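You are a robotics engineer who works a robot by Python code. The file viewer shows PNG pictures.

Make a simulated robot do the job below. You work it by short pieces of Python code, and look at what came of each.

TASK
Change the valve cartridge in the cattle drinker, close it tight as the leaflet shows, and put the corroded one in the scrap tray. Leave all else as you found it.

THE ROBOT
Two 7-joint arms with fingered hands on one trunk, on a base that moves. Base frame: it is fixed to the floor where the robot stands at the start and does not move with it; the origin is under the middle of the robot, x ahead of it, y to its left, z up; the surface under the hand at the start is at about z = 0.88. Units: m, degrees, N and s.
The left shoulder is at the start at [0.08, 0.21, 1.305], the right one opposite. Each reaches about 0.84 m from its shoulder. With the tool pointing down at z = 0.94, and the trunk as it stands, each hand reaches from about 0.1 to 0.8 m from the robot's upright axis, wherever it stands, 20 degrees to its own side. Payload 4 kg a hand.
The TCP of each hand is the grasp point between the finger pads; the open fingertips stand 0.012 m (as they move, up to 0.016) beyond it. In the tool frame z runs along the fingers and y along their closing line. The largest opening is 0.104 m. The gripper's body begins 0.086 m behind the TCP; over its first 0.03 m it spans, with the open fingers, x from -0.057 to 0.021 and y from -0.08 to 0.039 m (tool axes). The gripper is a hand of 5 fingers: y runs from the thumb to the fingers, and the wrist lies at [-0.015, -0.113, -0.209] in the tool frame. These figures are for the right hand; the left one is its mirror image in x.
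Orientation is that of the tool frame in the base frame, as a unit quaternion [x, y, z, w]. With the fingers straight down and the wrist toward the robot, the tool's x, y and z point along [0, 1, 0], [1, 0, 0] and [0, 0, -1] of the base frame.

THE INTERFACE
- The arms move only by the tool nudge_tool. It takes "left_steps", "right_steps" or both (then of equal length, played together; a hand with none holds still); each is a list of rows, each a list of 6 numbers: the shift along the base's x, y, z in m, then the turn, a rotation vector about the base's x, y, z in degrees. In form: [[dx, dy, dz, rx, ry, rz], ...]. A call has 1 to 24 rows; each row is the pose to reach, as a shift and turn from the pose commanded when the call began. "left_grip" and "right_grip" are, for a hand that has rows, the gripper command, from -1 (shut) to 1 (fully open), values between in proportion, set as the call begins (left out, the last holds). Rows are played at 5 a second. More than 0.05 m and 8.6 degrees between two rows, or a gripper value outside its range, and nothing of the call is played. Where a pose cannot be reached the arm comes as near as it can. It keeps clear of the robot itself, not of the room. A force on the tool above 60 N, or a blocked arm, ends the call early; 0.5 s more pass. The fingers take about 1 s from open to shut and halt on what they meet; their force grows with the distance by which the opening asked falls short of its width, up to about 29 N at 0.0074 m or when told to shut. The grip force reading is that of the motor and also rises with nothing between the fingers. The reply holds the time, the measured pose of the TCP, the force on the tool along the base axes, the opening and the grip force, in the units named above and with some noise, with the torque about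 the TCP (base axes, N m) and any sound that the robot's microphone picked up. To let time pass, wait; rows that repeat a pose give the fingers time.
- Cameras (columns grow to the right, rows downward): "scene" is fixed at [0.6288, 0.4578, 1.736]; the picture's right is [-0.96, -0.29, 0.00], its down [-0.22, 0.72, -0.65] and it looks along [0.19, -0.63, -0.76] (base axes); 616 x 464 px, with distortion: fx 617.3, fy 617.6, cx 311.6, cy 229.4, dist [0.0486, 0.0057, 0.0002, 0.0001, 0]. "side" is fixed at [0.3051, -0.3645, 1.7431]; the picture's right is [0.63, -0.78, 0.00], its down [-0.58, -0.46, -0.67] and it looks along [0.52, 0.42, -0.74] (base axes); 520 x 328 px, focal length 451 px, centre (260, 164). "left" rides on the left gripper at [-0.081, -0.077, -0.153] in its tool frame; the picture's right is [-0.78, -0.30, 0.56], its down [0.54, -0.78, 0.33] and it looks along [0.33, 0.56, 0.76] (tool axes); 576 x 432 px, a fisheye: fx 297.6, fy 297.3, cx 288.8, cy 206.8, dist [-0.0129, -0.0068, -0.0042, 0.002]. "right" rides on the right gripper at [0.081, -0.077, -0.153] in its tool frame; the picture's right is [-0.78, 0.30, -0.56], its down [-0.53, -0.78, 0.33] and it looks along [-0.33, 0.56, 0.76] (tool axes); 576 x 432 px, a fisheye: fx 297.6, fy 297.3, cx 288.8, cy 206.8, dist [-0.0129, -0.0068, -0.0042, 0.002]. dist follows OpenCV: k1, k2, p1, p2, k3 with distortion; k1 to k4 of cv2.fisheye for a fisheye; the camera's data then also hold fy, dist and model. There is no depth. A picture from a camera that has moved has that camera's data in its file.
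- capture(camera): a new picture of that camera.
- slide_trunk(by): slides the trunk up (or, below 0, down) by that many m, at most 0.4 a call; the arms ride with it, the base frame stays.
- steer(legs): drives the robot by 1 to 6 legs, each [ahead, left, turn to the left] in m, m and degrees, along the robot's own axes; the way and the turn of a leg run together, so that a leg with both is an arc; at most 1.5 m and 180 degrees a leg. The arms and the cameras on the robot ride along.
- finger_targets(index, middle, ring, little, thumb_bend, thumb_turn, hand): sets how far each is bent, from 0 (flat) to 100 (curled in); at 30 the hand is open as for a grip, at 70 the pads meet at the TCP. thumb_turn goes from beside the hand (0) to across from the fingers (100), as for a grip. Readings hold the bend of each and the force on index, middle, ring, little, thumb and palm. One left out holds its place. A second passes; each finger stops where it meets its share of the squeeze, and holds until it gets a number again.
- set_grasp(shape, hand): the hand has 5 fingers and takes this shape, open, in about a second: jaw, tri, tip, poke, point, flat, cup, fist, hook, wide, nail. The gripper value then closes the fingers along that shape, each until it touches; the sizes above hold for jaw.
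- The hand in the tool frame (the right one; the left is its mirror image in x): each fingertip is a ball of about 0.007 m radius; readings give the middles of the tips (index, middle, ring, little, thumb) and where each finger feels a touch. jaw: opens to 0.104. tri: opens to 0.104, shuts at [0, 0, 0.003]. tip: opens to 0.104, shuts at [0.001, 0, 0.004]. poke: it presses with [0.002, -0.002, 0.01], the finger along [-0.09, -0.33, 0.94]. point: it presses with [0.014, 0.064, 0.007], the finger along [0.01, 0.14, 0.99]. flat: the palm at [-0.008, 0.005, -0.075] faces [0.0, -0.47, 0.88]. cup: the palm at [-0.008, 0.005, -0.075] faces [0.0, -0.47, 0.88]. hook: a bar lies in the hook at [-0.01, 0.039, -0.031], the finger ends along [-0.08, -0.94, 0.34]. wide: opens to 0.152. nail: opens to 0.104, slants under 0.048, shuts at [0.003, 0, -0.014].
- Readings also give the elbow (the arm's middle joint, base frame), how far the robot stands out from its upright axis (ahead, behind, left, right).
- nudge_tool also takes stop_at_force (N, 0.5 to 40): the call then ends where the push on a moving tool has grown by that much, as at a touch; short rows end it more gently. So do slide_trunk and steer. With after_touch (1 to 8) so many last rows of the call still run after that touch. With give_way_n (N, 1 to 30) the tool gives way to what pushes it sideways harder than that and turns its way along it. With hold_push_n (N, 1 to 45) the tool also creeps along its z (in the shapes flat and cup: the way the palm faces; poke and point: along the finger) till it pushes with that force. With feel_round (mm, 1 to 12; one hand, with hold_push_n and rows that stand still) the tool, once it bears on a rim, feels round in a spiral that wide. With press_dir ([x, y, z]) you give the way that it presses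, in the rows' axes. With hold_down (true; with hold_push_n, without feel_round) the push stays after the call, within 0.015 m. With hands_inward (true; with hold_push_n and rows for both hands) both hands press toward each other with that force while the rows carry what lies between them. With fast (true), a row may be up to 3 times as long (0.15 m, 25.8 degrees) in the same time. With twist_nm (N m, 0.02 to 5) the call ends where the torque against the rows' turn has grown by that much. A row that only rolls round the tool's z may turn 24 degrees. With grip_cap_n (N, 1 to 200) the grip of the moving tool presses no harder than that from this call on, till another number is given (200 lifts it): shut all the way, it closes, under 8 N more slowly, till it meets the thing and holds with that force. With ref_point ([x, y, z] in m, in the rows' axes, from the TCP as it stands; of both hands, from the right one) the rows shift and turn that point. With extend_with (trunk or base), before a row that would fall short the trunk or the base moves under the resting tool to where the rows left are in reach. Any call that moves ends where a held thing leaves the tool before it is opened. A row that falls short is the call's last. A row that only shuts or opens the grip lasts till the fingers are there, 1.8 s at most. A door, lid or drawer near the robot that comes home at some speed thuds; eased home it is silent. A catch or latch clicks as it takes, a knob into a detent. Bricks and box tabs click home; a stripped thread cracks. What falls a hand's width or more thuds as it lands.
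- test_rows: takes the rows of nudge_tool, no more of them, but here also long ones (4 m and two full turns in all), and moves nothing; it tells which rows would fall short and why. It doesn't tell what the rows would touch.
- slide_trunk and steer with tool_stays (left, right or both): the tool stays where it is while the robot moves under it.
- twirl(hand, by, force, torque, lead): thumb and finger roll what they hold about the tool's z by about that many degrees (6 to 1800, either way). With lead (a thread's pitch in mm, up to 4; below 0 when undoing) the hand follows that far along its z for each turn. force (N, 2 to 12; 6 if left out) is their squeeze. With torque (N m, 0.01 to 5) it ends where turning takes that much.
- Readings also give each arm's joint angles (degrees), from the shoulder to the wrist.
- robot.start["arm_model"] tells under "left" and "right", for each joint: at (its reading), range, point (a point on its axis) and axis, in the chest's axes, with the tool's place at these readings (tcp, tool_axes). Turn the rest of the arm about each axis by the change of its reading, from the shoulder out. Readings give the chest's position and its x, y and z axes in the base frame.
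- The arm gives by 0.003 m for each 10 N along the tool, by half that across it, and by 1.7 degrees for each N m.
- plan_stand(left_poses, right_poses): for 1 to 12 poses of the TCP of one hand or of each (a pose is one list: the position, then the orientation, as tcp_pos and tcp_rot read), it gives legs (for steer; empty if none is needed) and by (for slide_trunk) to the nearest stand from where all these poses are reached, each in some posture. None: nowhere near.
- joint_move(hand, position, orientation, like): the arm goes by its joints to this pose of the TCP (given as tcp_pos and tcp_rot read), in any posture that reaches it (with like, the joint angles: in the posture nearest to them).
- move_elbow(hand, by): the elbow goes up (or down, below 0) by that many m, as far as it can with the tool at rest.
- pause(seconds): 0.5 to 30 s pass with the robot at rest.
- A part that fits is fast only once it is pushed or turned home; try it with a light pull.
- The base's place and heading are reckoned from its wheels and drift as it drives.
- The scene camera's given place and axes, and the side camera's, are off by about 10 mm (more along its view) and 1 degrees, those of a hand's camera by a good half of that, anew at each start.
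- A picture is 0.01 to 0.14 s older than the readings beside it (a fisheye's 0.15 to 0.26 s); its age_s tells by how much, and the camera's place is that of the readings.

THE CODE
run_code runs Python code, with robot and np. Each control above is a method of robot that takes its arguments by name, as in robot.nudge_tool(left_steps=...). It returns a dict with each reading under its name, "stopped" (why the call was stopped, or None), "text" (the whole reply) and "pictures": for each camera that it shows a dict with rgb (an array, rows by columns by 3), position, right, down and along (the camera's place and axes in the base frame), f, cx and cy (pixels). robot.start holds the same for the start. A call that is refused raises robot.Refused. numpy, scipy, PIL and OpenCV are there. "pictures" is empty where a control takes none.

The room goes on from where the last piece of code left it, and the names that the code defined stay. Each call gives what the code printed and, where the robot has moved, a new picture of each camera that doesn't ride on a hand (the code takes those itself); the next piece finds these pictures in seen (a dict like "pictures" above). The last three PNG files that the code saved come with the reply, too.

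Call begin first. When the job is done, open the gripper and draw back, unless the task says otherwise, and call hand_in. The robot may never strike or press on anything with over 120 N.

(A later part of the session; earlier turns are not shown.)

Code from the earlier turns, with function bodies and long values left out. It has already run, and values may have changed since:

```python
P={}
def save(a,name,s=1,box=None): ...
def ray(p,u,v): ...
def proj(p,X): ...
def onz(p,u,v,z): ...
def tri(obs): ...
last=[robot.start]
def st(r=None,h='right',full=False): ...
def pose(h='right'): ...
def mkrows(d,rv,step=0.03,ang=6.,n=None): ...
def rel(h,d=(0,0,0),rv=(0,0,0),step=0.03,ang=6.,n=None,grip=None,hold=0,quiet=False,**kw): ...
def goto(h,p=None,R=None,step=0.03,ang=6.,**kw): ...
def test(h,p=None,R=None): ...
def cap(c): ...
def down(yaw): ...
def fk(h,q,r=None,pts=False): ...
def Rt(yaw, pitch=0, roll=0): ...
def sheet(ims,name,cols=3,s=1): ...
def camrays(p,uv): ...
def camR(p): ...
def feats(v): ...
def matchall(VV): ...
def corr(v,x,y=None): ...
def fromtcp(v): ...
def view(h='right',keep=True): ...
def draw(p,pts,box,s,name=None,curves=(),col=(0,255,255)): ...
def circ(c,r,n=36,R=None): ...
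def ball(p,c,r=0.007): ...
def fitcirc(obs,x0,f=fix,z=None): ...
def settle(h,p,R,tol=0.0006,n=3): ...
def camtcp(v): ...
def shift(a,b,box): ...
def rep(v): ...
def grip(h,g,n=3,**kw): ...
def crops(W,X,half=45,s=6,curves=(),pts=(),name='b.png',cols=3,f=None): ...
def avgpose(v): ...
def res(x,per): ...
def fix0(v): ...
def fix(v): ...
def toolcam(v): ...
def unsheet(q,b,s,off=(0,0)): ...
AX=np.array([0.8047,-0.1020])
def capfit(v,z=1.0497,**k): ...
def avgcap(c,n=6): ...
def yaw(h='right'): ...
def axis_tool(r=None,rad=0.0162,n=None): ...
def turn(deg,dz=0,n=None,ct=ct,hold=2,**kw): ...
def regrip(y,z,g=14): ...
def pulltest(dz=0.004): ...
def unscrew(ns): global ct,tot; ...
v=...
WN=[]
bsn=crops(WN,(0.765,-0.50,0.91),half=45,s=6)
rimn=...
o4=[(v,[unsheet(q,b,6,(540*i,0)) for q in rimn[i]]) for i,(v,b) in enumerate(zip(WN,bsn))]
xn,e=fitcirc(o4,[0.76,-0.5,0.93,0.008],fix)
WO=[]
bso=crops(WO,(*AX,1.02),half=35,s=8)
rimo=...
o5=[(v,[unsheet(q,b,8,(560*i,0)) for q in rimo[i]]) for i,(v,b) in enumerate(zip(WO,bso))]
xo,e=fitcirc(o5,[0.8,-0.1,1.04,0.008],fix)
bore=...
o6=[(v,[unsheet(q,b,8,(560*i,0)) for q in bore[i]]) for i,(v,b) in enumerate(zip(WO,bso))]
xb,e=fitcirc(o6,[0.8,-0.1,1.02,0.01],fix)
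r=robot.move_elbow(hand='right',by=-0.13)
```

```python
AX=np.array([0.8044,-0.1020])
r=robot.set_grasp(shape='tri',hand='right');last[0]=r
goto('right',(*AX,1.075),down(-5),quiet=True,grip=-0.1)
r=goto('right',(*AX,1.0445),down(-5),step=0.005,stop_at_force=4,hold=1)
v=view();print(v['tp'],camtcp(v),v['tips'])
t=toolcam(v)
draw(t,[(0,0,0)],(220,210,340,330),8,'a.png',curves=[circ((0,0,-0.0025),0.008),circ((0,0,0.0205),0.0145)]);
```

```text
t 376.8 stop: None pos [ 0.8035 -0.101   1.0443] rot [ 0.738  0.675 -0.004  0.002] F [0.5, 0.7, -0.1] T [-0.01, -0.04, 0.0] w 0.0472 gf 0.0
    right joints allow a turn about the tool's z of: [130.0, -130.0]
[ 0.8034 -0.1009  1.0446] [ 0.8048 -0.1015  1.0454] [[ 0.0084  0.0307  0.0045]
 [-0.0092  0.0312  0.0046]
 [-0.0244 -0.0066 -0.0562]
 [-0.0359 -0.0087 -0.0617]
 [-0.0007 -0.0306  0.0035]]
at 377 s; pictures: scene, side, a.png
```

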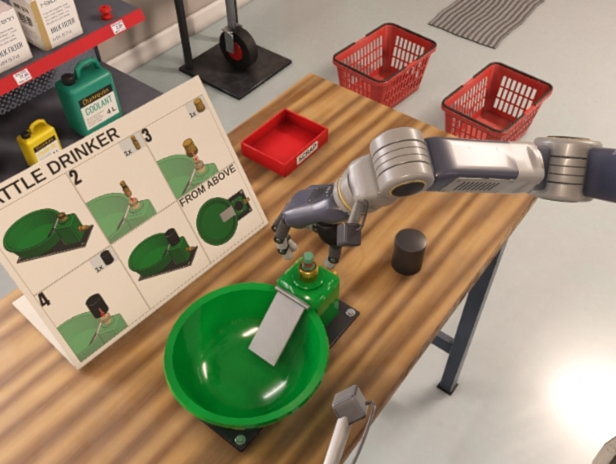

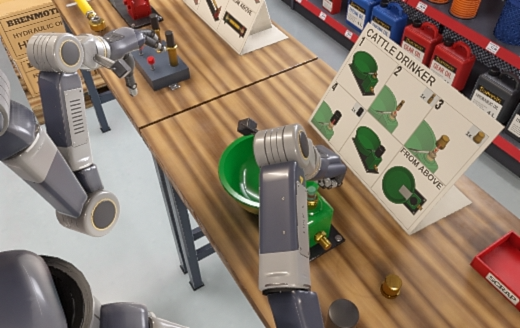

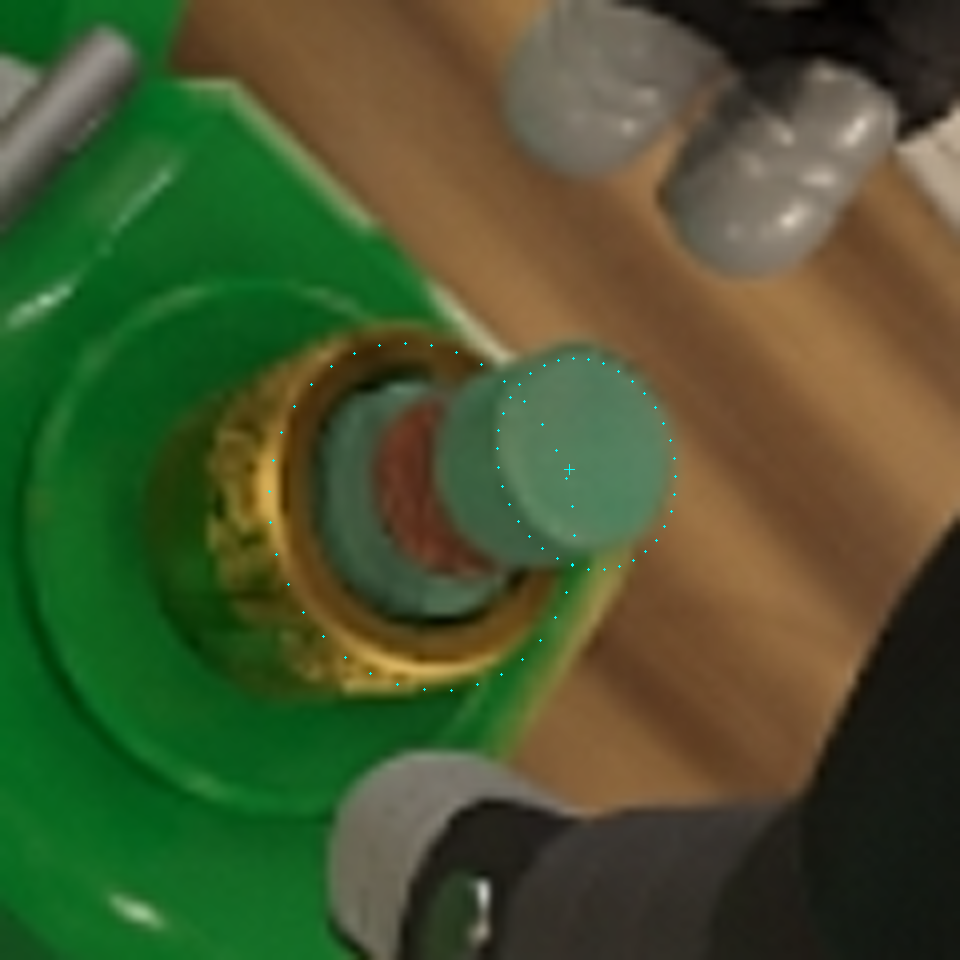

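```python
VOLD0=v
r=grip('right',-1,n=5,grip_cap_n=14)
v=view();VOLD1=v;POLD=pose();print(last[0]['right_mean force'])
ims=[draw(toolcam(v),[(0,0,0)],(220,210,340,330),6)]
r=rel('right',(0,0,0.01),step=0.001,stop_at_force=8,hold=2);print(r['right_touch'],r.get('right_mean force'))
v=view();ims.append(draw(toolcam(v),[(0,0,0)],(220,210,340,330),6))
sheet(ims,'a.png',2)
```

```text
t 380.4 stop: None pos [ 0.8038 -0.1007  1.0446] rot [ 0.738  0.675 -0.002  0.002] F [2.0, -0.3, 0.3] T [-0.01, -0.04, 0.01] w 0.0045 gf 13.3
    right joints allow a turn about the tool's z of: [130.0, -130.0]
   tips [[0.0105, 0.0057, 0.0048], [-0.0094, 0.0097, 0.0041], [-0.0248, -0.0048, -0.0648], [-0.037, -0.0068, -0.0706], [0.0, -0.012, 0.0031]] ff [6.7, 7.8, 0.0, 0.0, 11.1, 0.0] [('right_touch', [[0.0059, 0.0057, 0.0043], [-0.0068, 0.0073, 0.0054], None, None, [0.0006, -0.0066, 0.0031]])]
[1.56, -0.1, -0.27]
t 383.4 stop: None pos [ 0.8033 -0.1022  1.053 ] rot [ 0.738  0.675 -0.003  0.001] F [-0.5, 0.4, -1.5] T [0.0, -0.01, 0.01] w 0.0049 gf 13.7
    right joints allow a turn about the tool's z of: [130.0, -130.0]
[[0.0063, 0.0061, 0.0037], [-0.0047, 0.0073, 0.0034], None, None, [0.0003, -0.007, 0.0026]] [-0.13, 0.07, -0.96]
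at 384 s; pictures: scene, side, a.png
```

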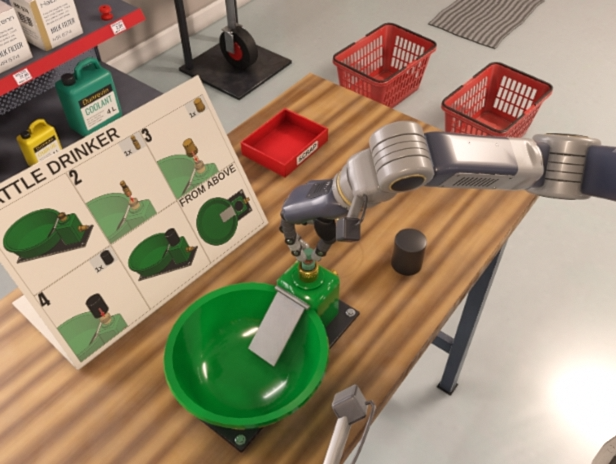

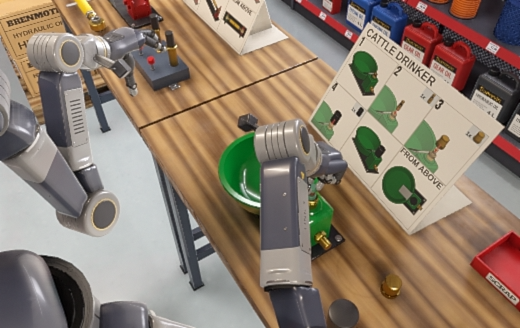

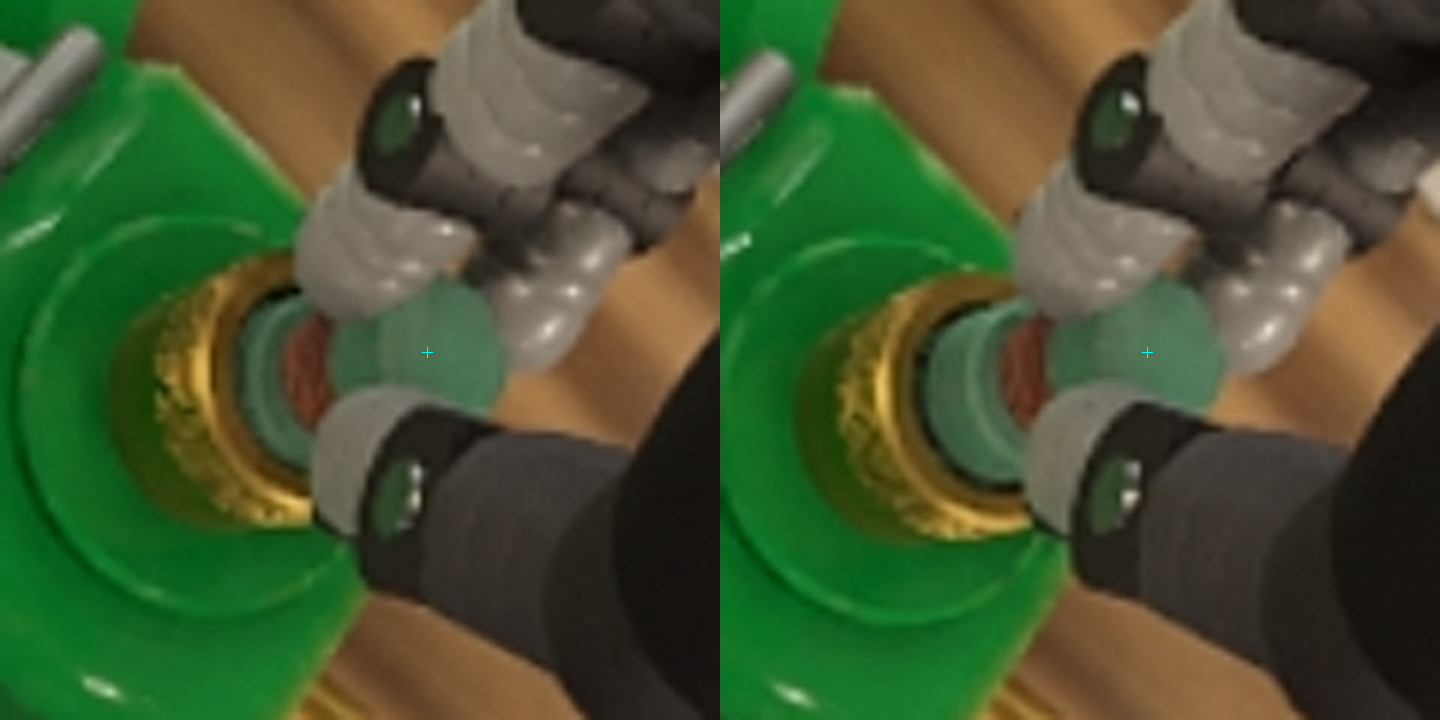

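```python
ims=[];WOUT=[]
for dz in (0.012,0.01,0.01,0.03):
    r=rel('right',(0,0,dz),step=0.003,stop_at_force=6,quiet=True)
    v=view();WOUT.append(v);print(v['tp'],last[0]['right_mean force'],last[0]['right_gripper_width'],last[0]['right_finger forces'])
    ims.append(draw(toolcam(v),[],(200,215,330,325),6))
    if r['stopped']:break
sheet(ims,'a.png',2)
Rtray=Rt(-10,20)
test('right',(0.985,-0.50,0.97),Rtray)
print(robot.plan_stand(right_poses=[[0.985,-0.505,0.935,*down(-20).as_quat()]])['text'])
```

```text
[ 0.8041 -0.1019  1.0656] [-0.14, -0.2, -0.52] 0.0049 [8.7, 9.1, 0.0, 0.0, 12.9, 0.1]
[ 0.8051 -0.1013  1.0746] [0.19, 0.07, -1.08] 0.0047 [7.8, 7.6, 0.0, 0.0, 13.0, 0.0]
[ 0.8042 -0.1015  1.0846] [0.08, -0.17, -0.85] 0.0045 [11.9, 12.8, 0.0, 0.1, 14.2, 0.0]
[ 0.8048 -0.1     1.1161] [-0.18, -0.24, -0.64] 0.0044 [11.2, 12.9, 0.0, 0.0, 13.6, 0.0]
right hand would fall short: row 9, 10 (row 9: joint 4 at its end (1 is at the shoulder); short by 0.03 m and 1.0 degrees; no clear posture reaches the last pose from here; it does with the base 0.1 m ahead and 0.0 to the left and the trunk moved by -0.15; with extend_with the robot looks for a place from which the rows are in reach)
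right fingertips at the last pose, as now bent (base frame): [[0.993, -0.494, 0.968], [0.993, -0.511, 0.969], [0.954, -0.521, 1.03], [0.949, -0.533, 1.033], [0.973, -0.499, 0.962]]
legs: [[0.225, -0.075, 0.0]]
by: 0.0
at 392 s; pictures: scene, side, a.png
```

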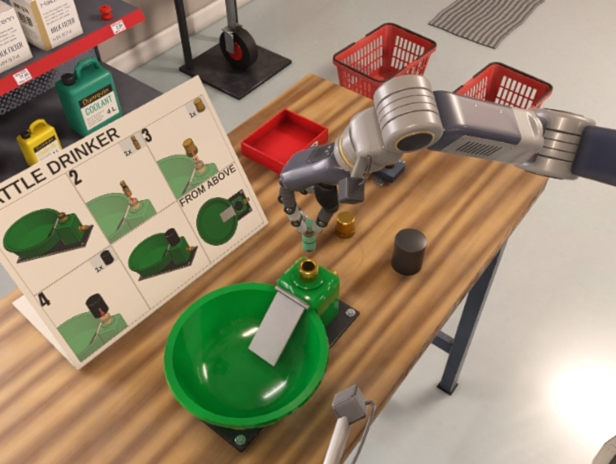

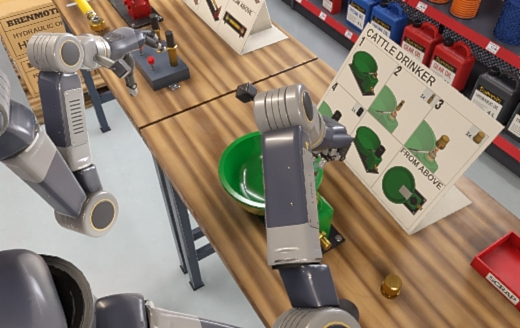

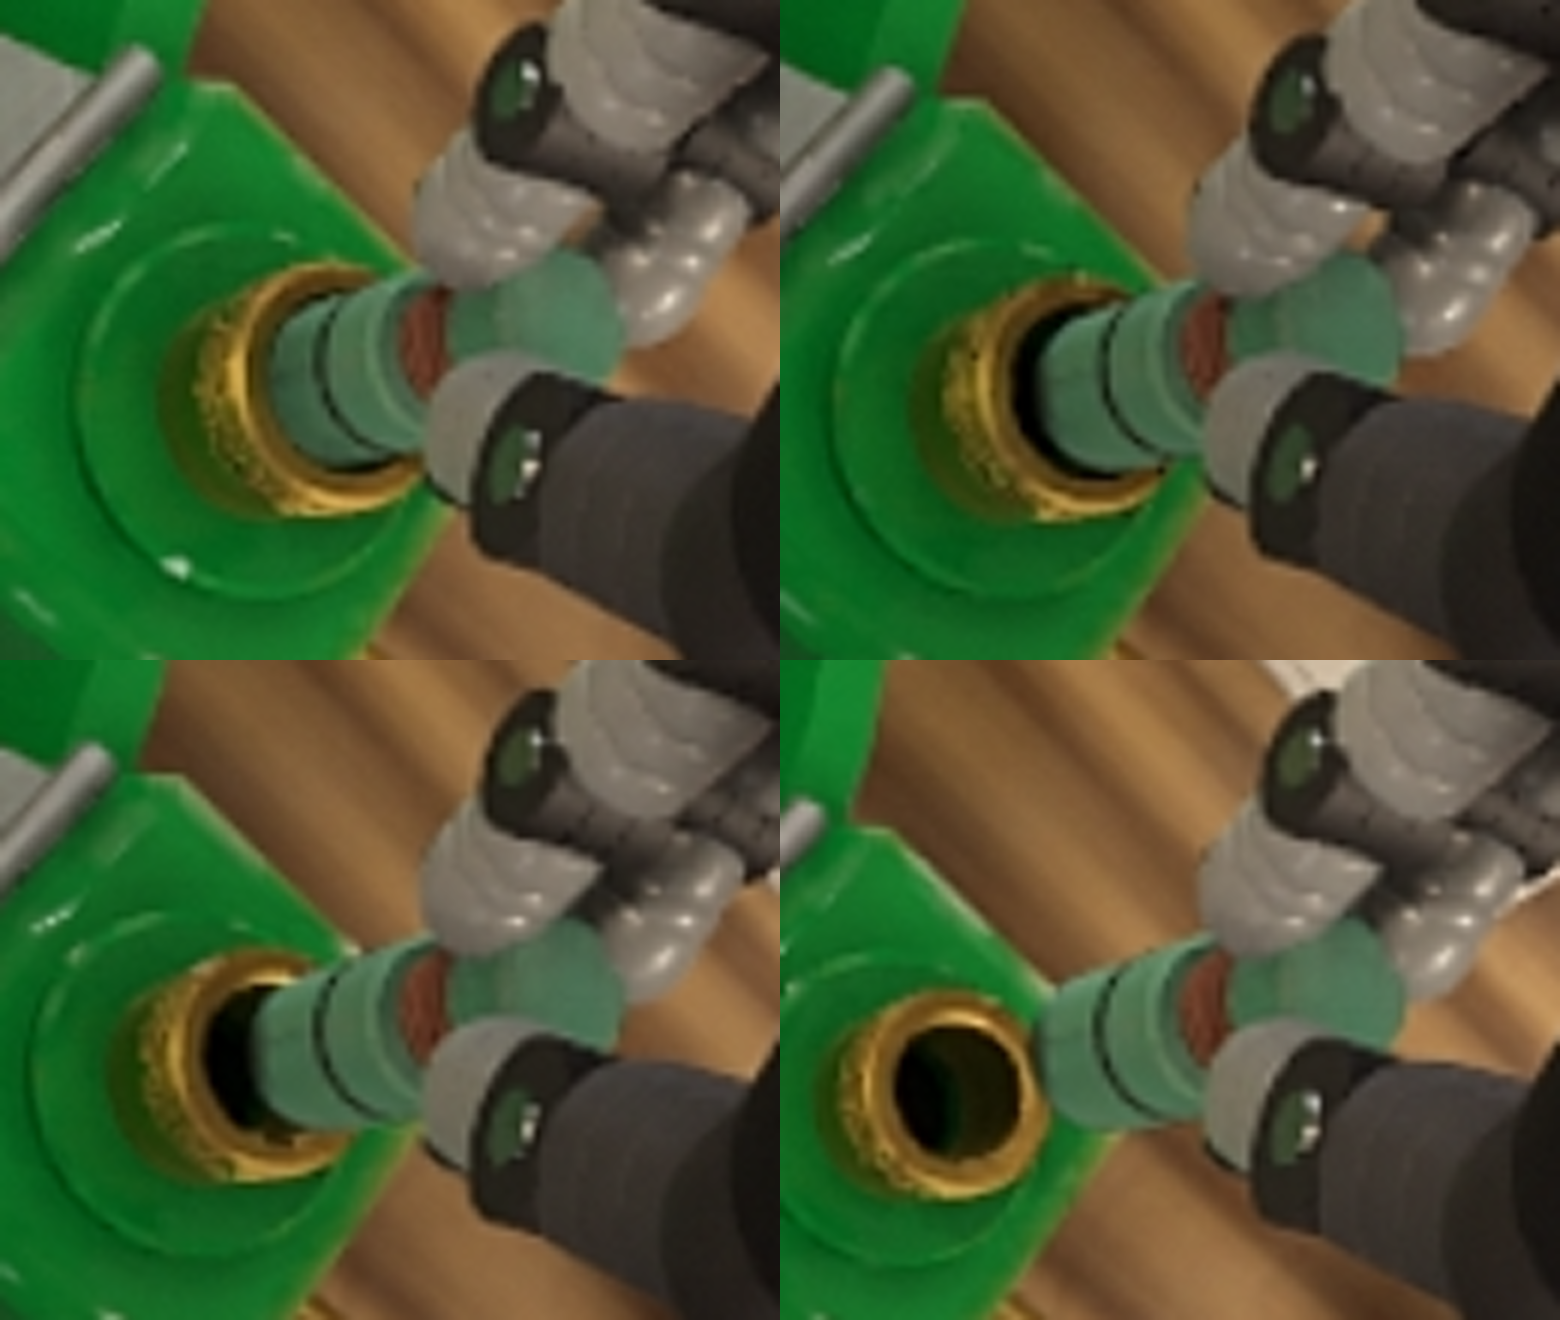

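```python
r=grip('right',-1,n=2,grip_cap_n=8)
for u in [(132,60),(155,90),(190,78),(139,126),(318,57)]: print(u,onz(P['side'],*u,0.89))
goto('right',(0.80,-0.30,1.20),Rt(-25,15),quiet=True)
print(last[0]['right_gripper_width'],last[0]['right_finger forces'],last[0]['right_elbow'],last[0]['right_joint angles'])
vl=view('left',keep=False);save(vl['rgb'],'a.png',1.5)
v=view();save(v['rgb'],'b.png',1.5)
```

```text
t 392.8 stop: None pos [ 0.8048 -0.1     1.116 ] rot [ 0.738  0.675 -0.003  0.001] F [-0.8, 0.5, -1.0] T [-0.03, -0.01, -0.02] w 0.0045 gf 7.7
    right joints allow a turn about the tool's z of: [120.0, -130.0]
   tips [[0.0099, 0.0057, 0.0044], [-0.0076, 0.0099, 0.0035], [-0.0251, -0.0043, -0.0656], [-0.037, -0.0068, -0.0706], [-0.0008, -0.0129, 0.0022]] ff [7.6, 8.4, 0.0, 0.0, 8.9, 0.0] [('right_touch', [[0.0045, 0.0043, 0.0048], [-0.0055, 0.0058, 0.0037], None, None, [-0.0006, -0.0081, 0.0032]])]
(132, 60) [1.0062 0.732  0.89  ]
(155, 90) [0.9476 0.5579 0.89  ]
(190, 78) [1.0558 0.5177 0.89  ]
(139, 126) [0.8116 0.4735 0.89  ]
(318, 57) [1.3982 0.2712 0.89  ]
0.005 [5.6, 7.2, 0.1, 0.0, 8.4, 0.1] [0.4292, -0.3549, 1.1967] [38.0, 70.5, -54.3, 95.1, 33.1, -86.0, 37.8]
at 397 s; pictures: scene, side, a.png, b.png
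```

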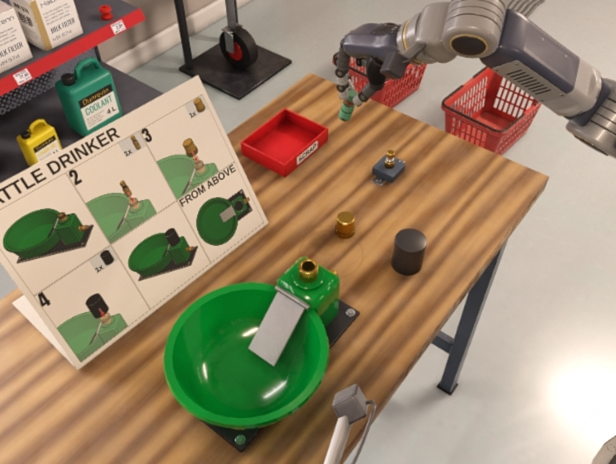

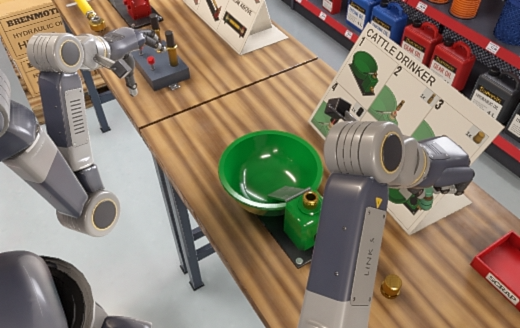

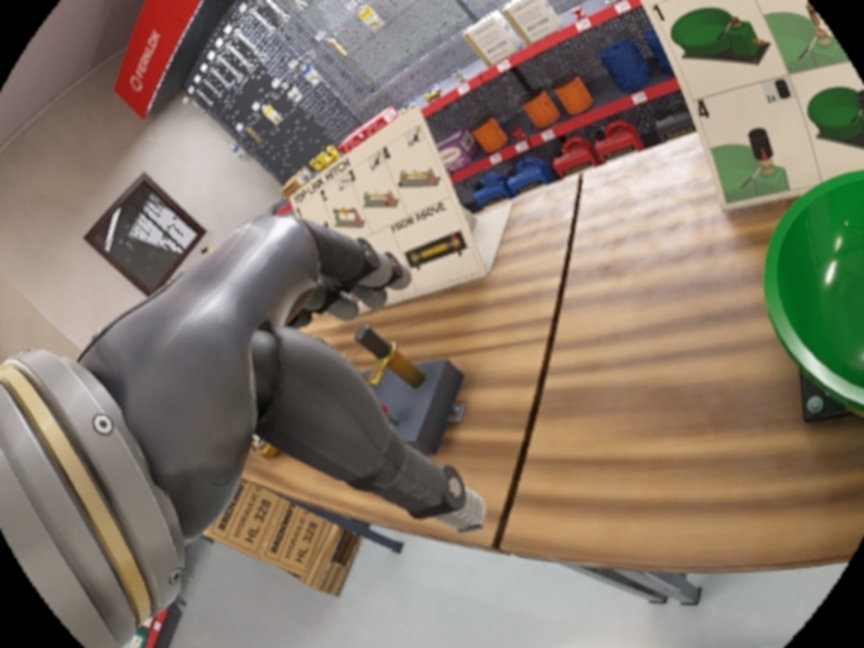

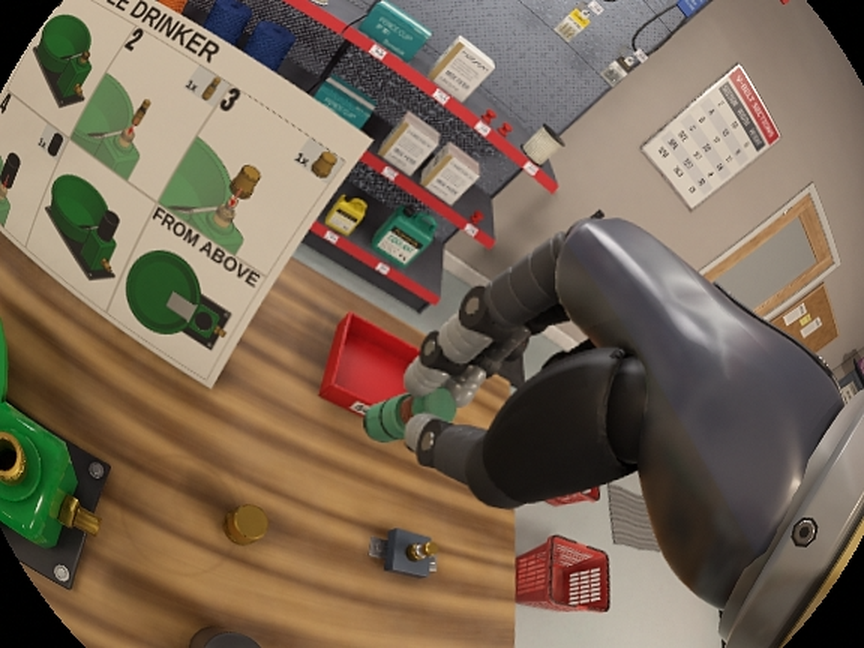

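```python
r=robot.slide_trunk(by=-0.14,stop_at_force=10);st(r);print(r['left_tcp_pos'],r['left_elbow'],r['right_elbow'])
Rtray=Rt(-28,35)
test('right',(0.972,-0.497,1.0),Rtray)
test('right',(0.972,-0.497,0.93),Rtray)
r=goto('right',(0.88,-0.44,1.06),Rtray,step=0.02,ang=4)
print(r['right_elbow'],r['right_joint angles'])
v=view();save(v['rgb'],'a.png',2);VT=v
```

```text
t 405.8 stop: None pos [ 0.799  -0.2995  1.0612] rot [0.836 0.533 0.069 0.111] F [0.9, -0.3, -1.3] T [0.02, -0.02, 0.0] w 0.0055 gf 8.5
[0.7947, 0.328, 1.003] [0.5074, 0.224, 0.8786] [0.4264, -0.3548, 1.0572]
every row is in reach
right fingertips at the last pose, as now bent (base frame): [[0.983, -0.492, 1.0], [0.977, -0.51, 1.002], [0.924, -0.5, 1.052], [0.915, -0.509, 1.054], [0.964, -0.492, 0.989]]
every row is in reach
right fingertips at the last pose, as now bent (base frame): [[0.983, -0.492, 0.93], [0.977, -0.51, 0.932], [0.924, -0.5, 0.982], [0.915, -0.509, 0.984], [0.964, -0.492, 0.919]]
t 408.1 stop: None pos [ 0.88   -0.4395  1.0588] rot [0.819 0.491 0.154 0.256] F [-1.0, -0.6, -1.3] T [0.05, 0.0, 0.01] w 0.0042 gf 8.2
    right joints allow a turn about the tool's z of: [120.0, -100.0]
[0.4152, -0.3523, 1.0339] [40.5, 65.7, -53.4, 73.8, 21.5, -48.5, 30.5]
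at 409 s; pictures: scene, side, a.png
```

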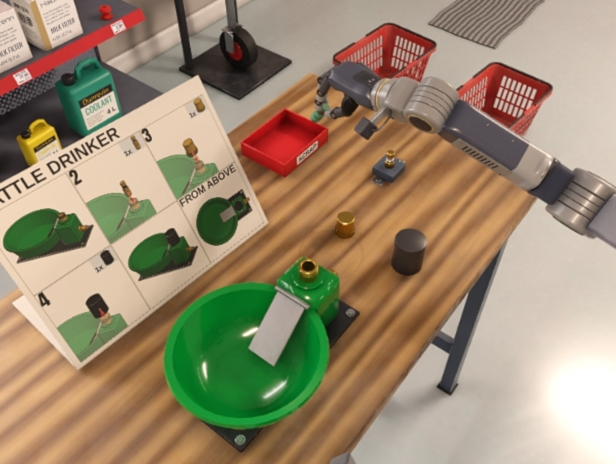

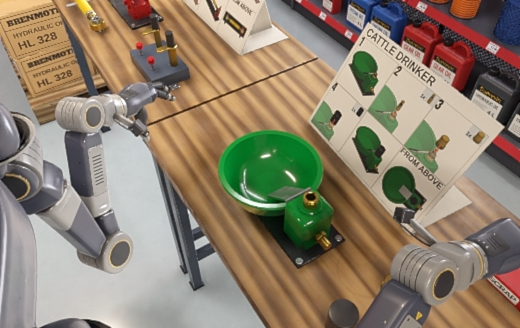

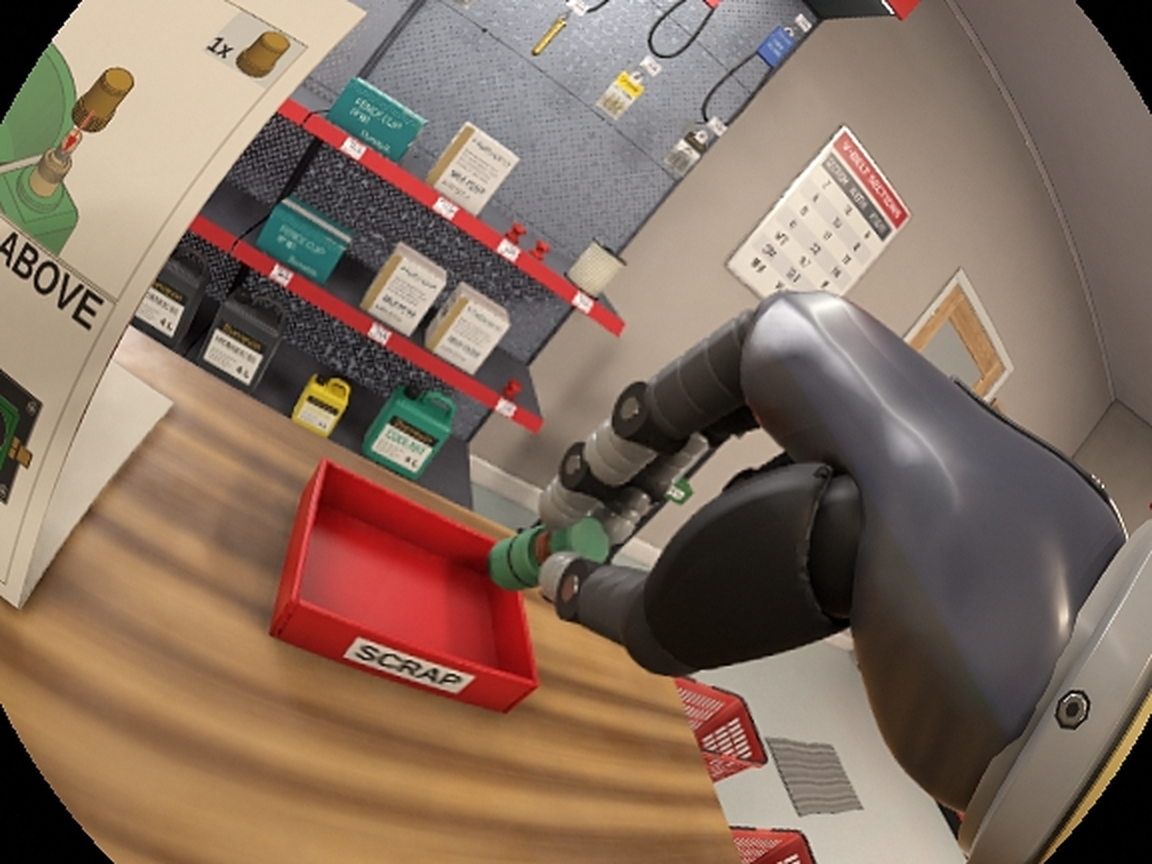

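```python
TC=[]
for a,b in [((651,110),(294,601)),((696,35),(325,460)),((795,146),(538,685))]:
    X,e=tri([(fix(WN[1]),a[0]-576,a[1]),(fix(VT),b[0]/2,b[1]/2)]);print(X,e);TC.append(X)
tc=(TC[1]+TC[2])/2;print('centre',tc)
r=goto('right',(0.978,-0.502,1.0),Rtray,step=0.015,ang=4,stop_at_force=6)
print(r['right_elbow'],r['right_joint angles'])
v=view();save(v['rgb'],'a.png',2)
```

```text
[ 0.9529 -0.4182  0.9162] [0.0007, 0.0007]
[ 1.065  -0.4581  0.9148] [0.0007, 0.0007]
[ 0.9066 -0.5557  0.9188] [0.0038, 0.0038]
centre [ 0.9858 -0.5069  0.9168]
t 414.3 stop: None pos [ 0.9785 -0.5008  1.0015] rot [0.817 0.491 0.155 0.259] F [0.1, -0.2, -1.5] T [0.04, -0.01, -0.02] w 0.0051 gf 8.3
    right joints allow a turn about the tool's z of: [0.0, 0.0]
[0.4965, -0.3161, 1.0815] [22.2, 75.9, -52.9, 26.5, 34.1, -21.0, 17.3]
at 415 s; pictures: scene, side, a.png
```

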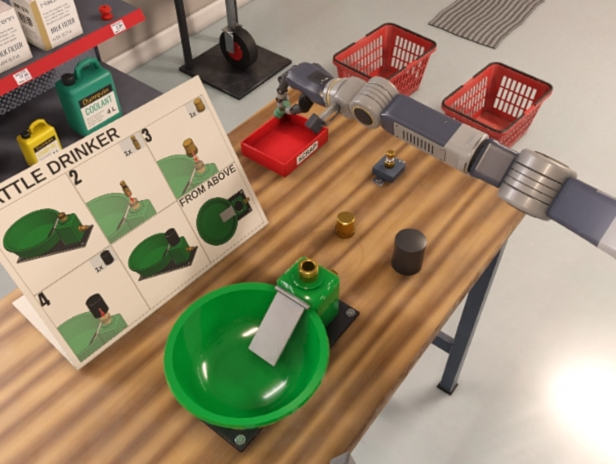

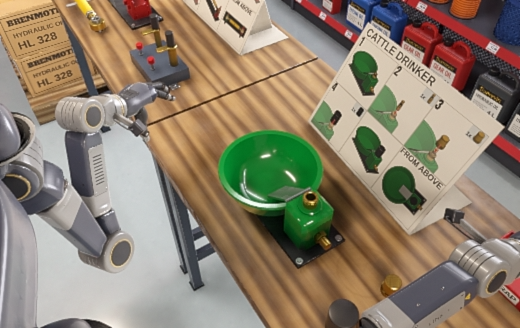

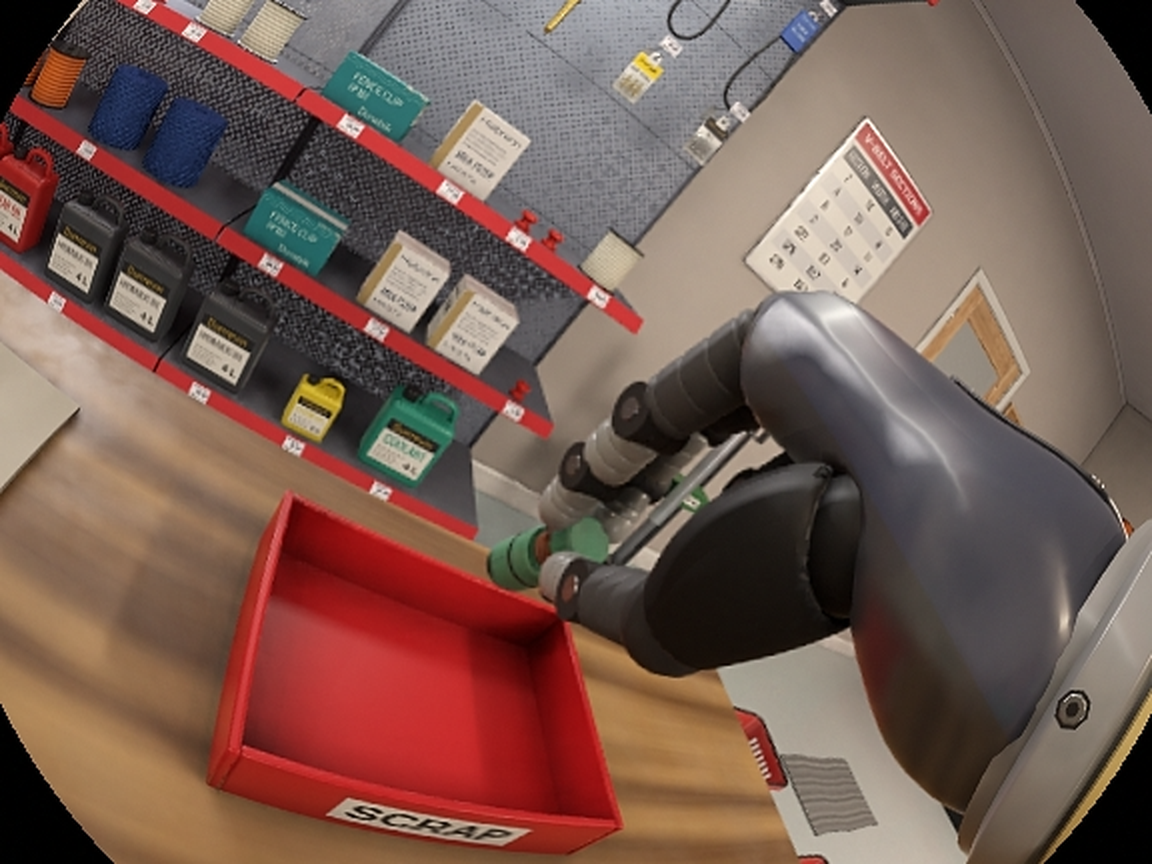

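```python
r=rel('right',(-0.002,0.001,-0.045),step=0.005,stop_at_force=4)
if not r['stopped']: r=rel('right',(-0.002,0.001,-0.034),step=0.002,stop_at_force=2.5)
print(r['right_elbow'],r['right_joint angles'],r['right_touch'],r['right_finger forces'])
v=view();save(v['rgb'],'a.png',2);print(last[0]['right_mean force'])
save(robot.capture(camera='scene')['pictures']['scene']['rgb'],'b.png',6,(230,70,380,190))
```

```text
t 417.8 stop: None pos [ 0.9755 -0.5015  0.9547] rot [0.817 0.491 0.155 0.26 ] F [-0.5, 0.0, -0.9] T [0.04, -0.01, -0.04] w 0.0059 gf 8.4
    right joints allow a turn about the tool's z of: [0.0, 0.0]
t 421.3 stop: stopped in row 15 (right hand): the force on the tool changed by as much as was asked; the commanded pose now lies on the row's line, as far along as the tool got pos [ 0.9755 -0.5004  0.9318] rot [0.817 0.491 0.155 0.26 ] F [-0.2, -0.4, 0.9] T [-0.01, -0.03, 0.01] w 0.006 gf 7.8
    right joints allow a turn about the tool's z of: [0.0, 0.0] | stopped in row 15 (right hand): the force on the tool changed by as much as was asked; the commanded pose now lies on the row's line, as far along as the tool got
[0.5001, -0.3046, 1.0593] [20.3, 70.5, -51.8, 21.3, 30.6, -12.5, 18.2] [[0.0056, 0.0023, 0.0038], [-0.0058, 0.0065, 0.0041], None, None, [-0.0002, -0.0076, 0.0032]] [5.1, 6.5, 0.1, 0.0, 8.2, 0.0]
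[-0.45, -0.03, 0.37]
at 422 s; pictures: scene, side, a.png, b.png
```

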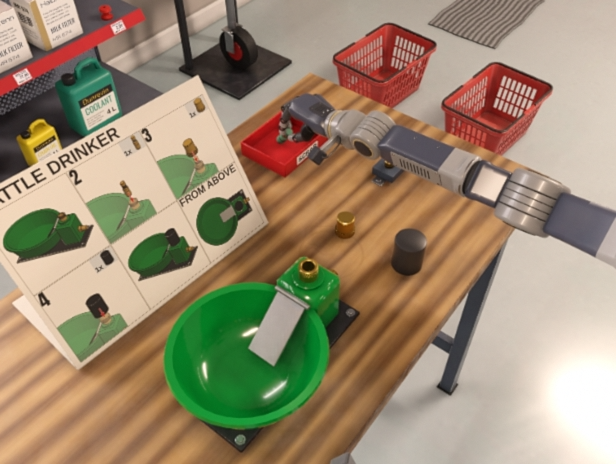

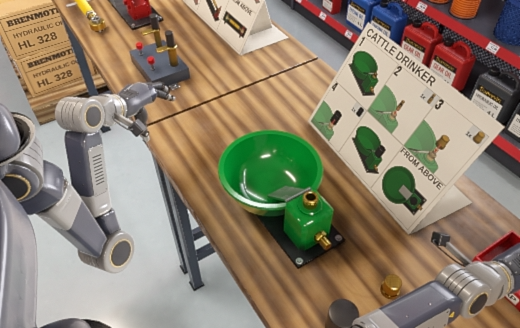

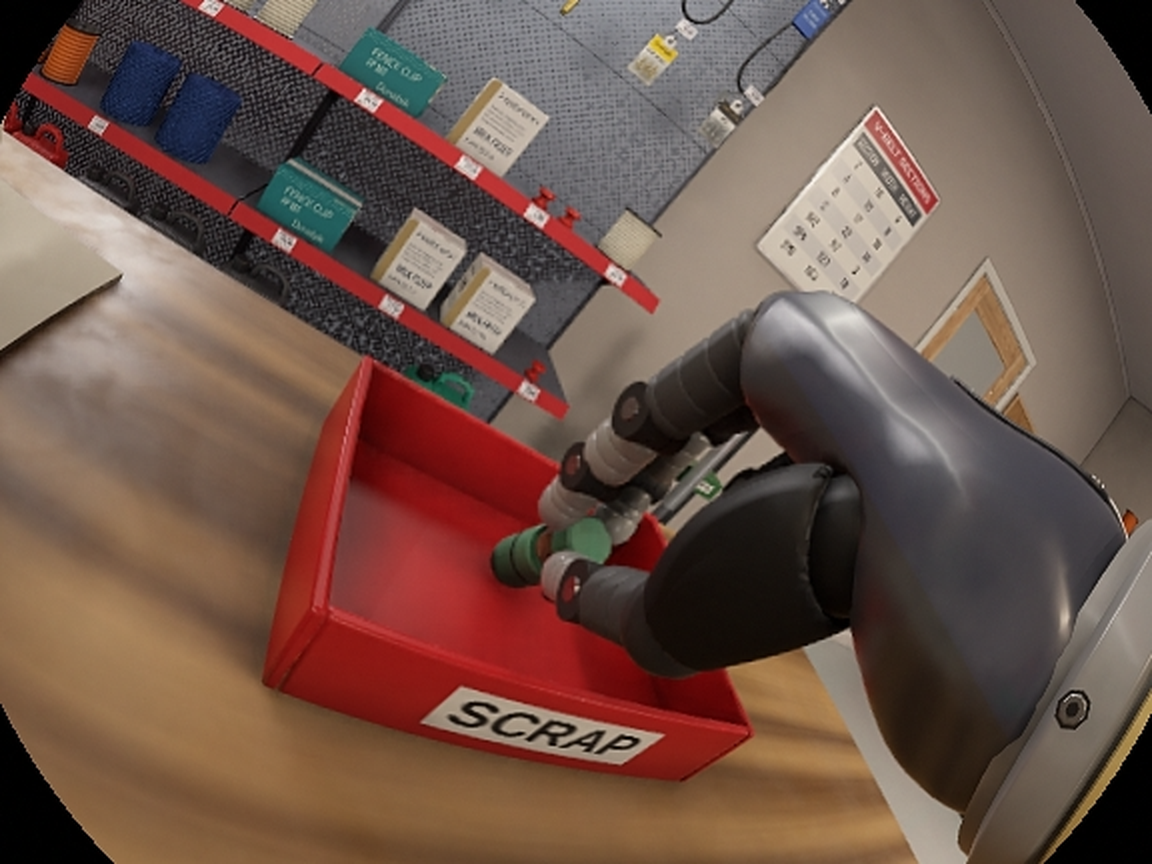

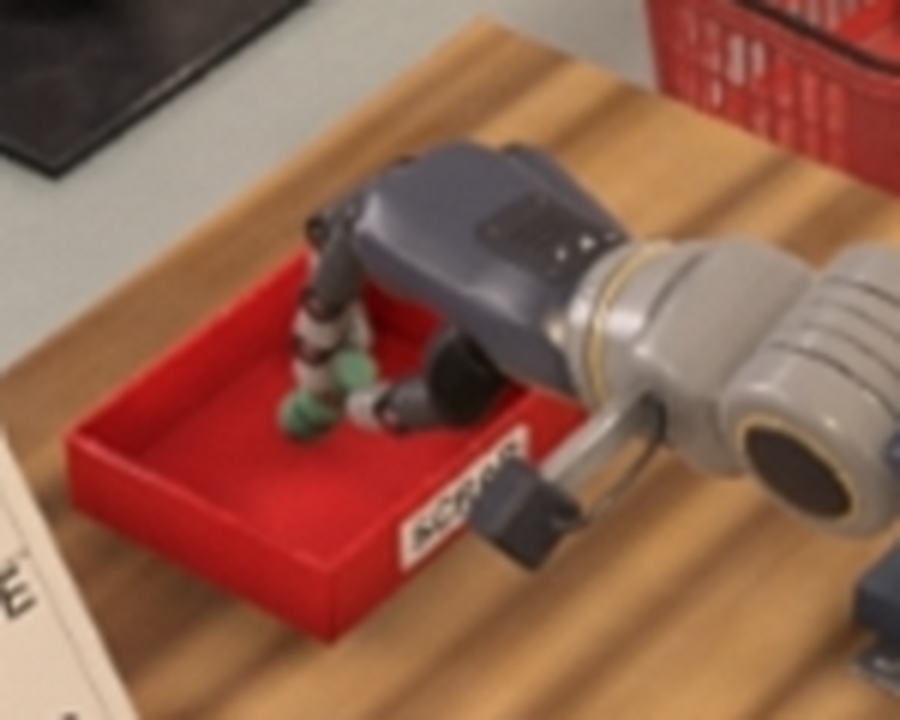

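```python
r=grip('right',-0.7,n=3)
r=grip('right',-0.45,n=3)
r=rel('right',(-0.004,0.002,0.07),step=0.005,stop_at_force=5)
v=view();save(v['rgb'],'a.png',2)
```

```text
t 423.5 stop: None pos [ 0.9742 -0.5013  0.9322] rot [0.817 0.491 0.155 0.26 ] F [-0.3, 0.4, -0.6] T [-0.03, 0.01, 0.02] w 0.0167 gf 0.1
    right joints allow a turn about the tool's z of: [0.0, 0.0]
   tips [[0.0074, 0.0155, 0.0035], [-0.0096, 0.0143, 0.004], [-0.0251, -0.0059, -0.0577], [-0.0372, -0.0079, -0.065], [0.0007, -0.0155, 0.003]] ff [0.0, 0.1, 0.1, 0.0, 0.0, 0.0] []
t 424.5 stop: None pos [ 0.9742 -0.5013  0.9322] rot [0.817 0.491 0.155 0.26 ] F [0.2, -0.1, -0.8] T [0.02, 0.01, 0.03] w 0.0287 gf 0.1
    right joints allow a turn about the tool's z of: [0.0, 0.0]
   tips [[0.0068, 0.021, 0.0037], [-0.009, 0.0221, 0.0038], [-0.0244, -0.007, -0.0552], [-0.0371, -0.008, -0.062], [0.0005, -0.022, 0.0027]] ff [0.0, 0.1, 0.0, 0.1, 0.0, 0.1] []
t 428.1 stop: None pos [ 0.9697 -0.4967  1.0027] rot [0.817 0.491 0.155 0.26 ] F [-0.5, -0.1, -0.4] T [-0.01, -0.02, 0.01] w 0.0287 gf 0.0
    right joints allow a turn about the tool's z of: [50.0, 0.0]
at 429 s; pictures: scene, side, a.png
```

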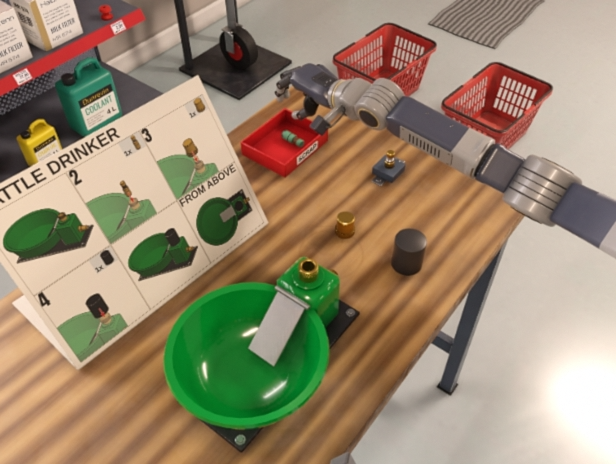

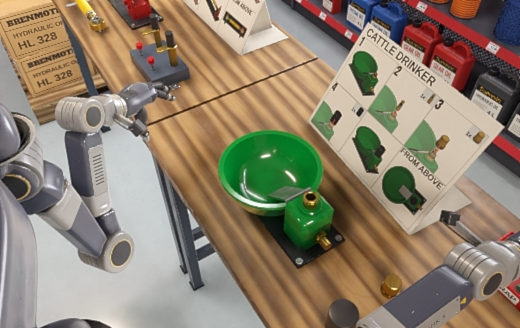

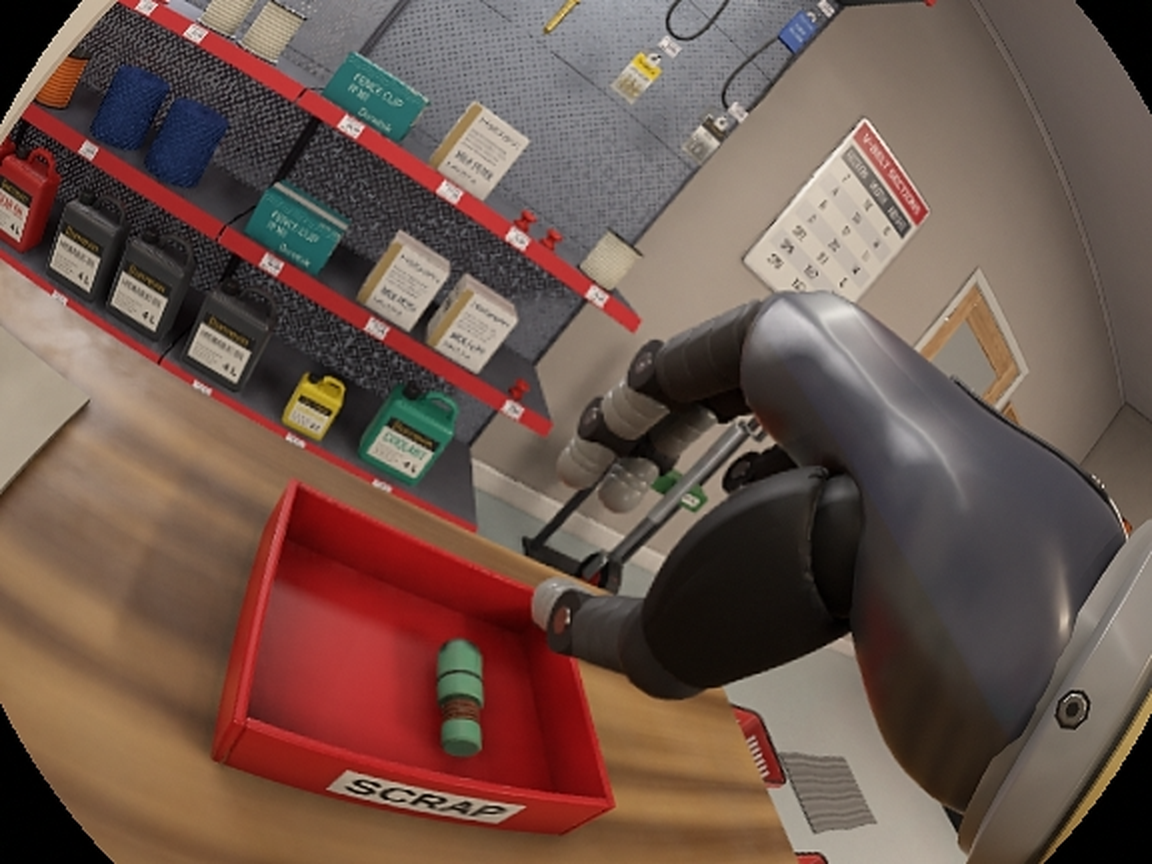

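```python
goto('right',(0.80,-0.45,1.04),Rt(-15,5),quiet=True)
r=robot.slide_trunk(by=0.14);st(r)
NX=np.array([0.7573,-0.4993])
r=goto('right',(*NX,0.975),down(-15),grip=-0.1,step=0.02,hold=1);print(r['right_joint angles'],r['right_elbow'])
v=view();WN2=[v]
b=crops([v],(*NX,0.92),half=40,s=10,curves=[circ((*NX,0.9344),0.008)],name='a.png');print(b)
test('right',(*NX,0.93),down(-15))
```

```text
t 432.7 stop: None pos [ 0.8003 -0.4535  1.18  ] rot [0.791 0.61  0.027 0.032] F [-0.6, 0.8, -0.2] T [0.03, -0.02, -0.03] w 0.0287 gf 0.1
t 435.9 stop: None pos [ 0.7582 -0.498   0.9746] rot [ 0.794  0.608 -0.002 -0.001] F [-0.4, 0.7, -1.0] T [0.02, 0.01, 0.02] w 0.0464 gf 0.1
    right joints allow a turn about the tool's z of: [110.0, -40.0]
[48.6, 60.7, -56.9, 51.6, 56.0, -58.0, -15.3] [0.3716, -0.3535, 1.1536]
[(211, 242, 291, 322)]
every row is in reach
right fingertips at the last pose, as now bent (base frame): [[0.789, -0.5, 0.926], [0.785, -0.516, 0.926], [0.744, -0.522, 0.985], [0.74, -0.533, 0.992], [0.728, -0.492, 0.927]]
at 436 s; pictures: scene, side, a.png
```

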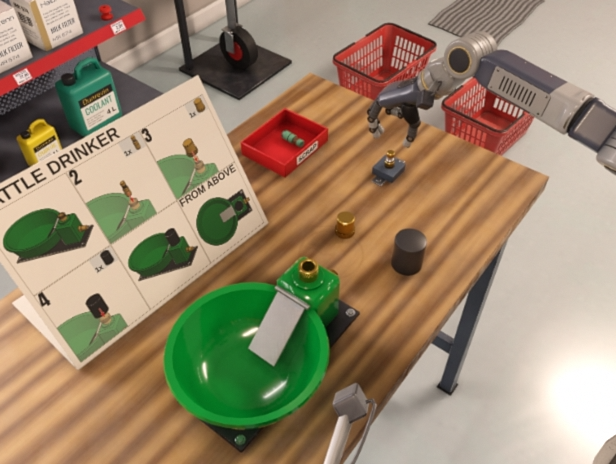

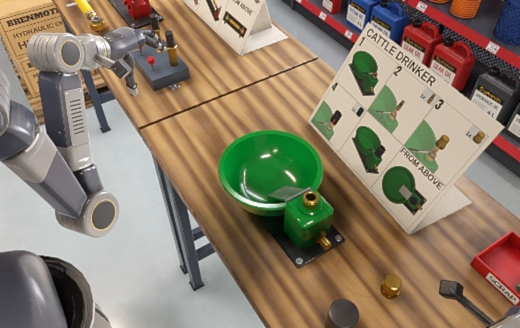

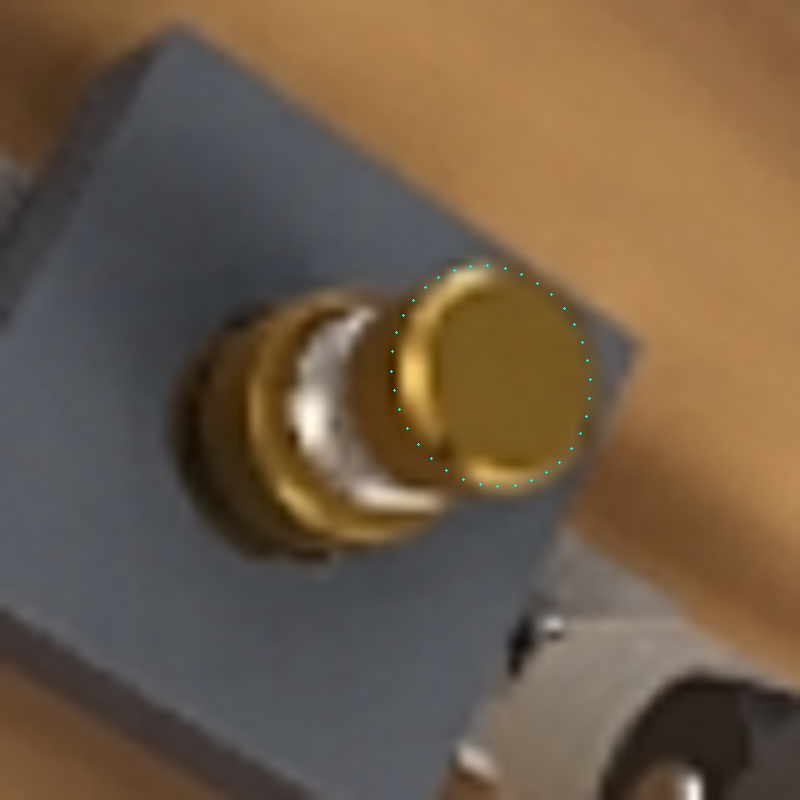

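```python
r=goto('right',(*NX,0.9315),down(-15),step=0.005,stop_at_force=4,hold=1)
v=view();print(v['tp'],camtcp(v))
ims=[draw(toolcam(w),[(0,0,0)],(220,210,340,330),7,curves=[circ((0,0,-0.003),0.008)]) for w in (v,VOLD0)]
sheet(ims,'a.png',2)
```

```text
t 438.7 stop: None pos [ 0.7579 -0.4989  0.9329] rot [0.794 0.608 0.002 0.   ] F [0.2, -1.4, 0.1] T [0.0, 0.0, -0.01] w 0.0464 gf 0.0
    right joints allow a turn about the tool's z of: [100.0, -40.0]
[ 0.7576 -0.4992  0.9329] [ 0.7567 -0.4998  0.9326]
at 439 s; pictures: scene, side, a.png
```

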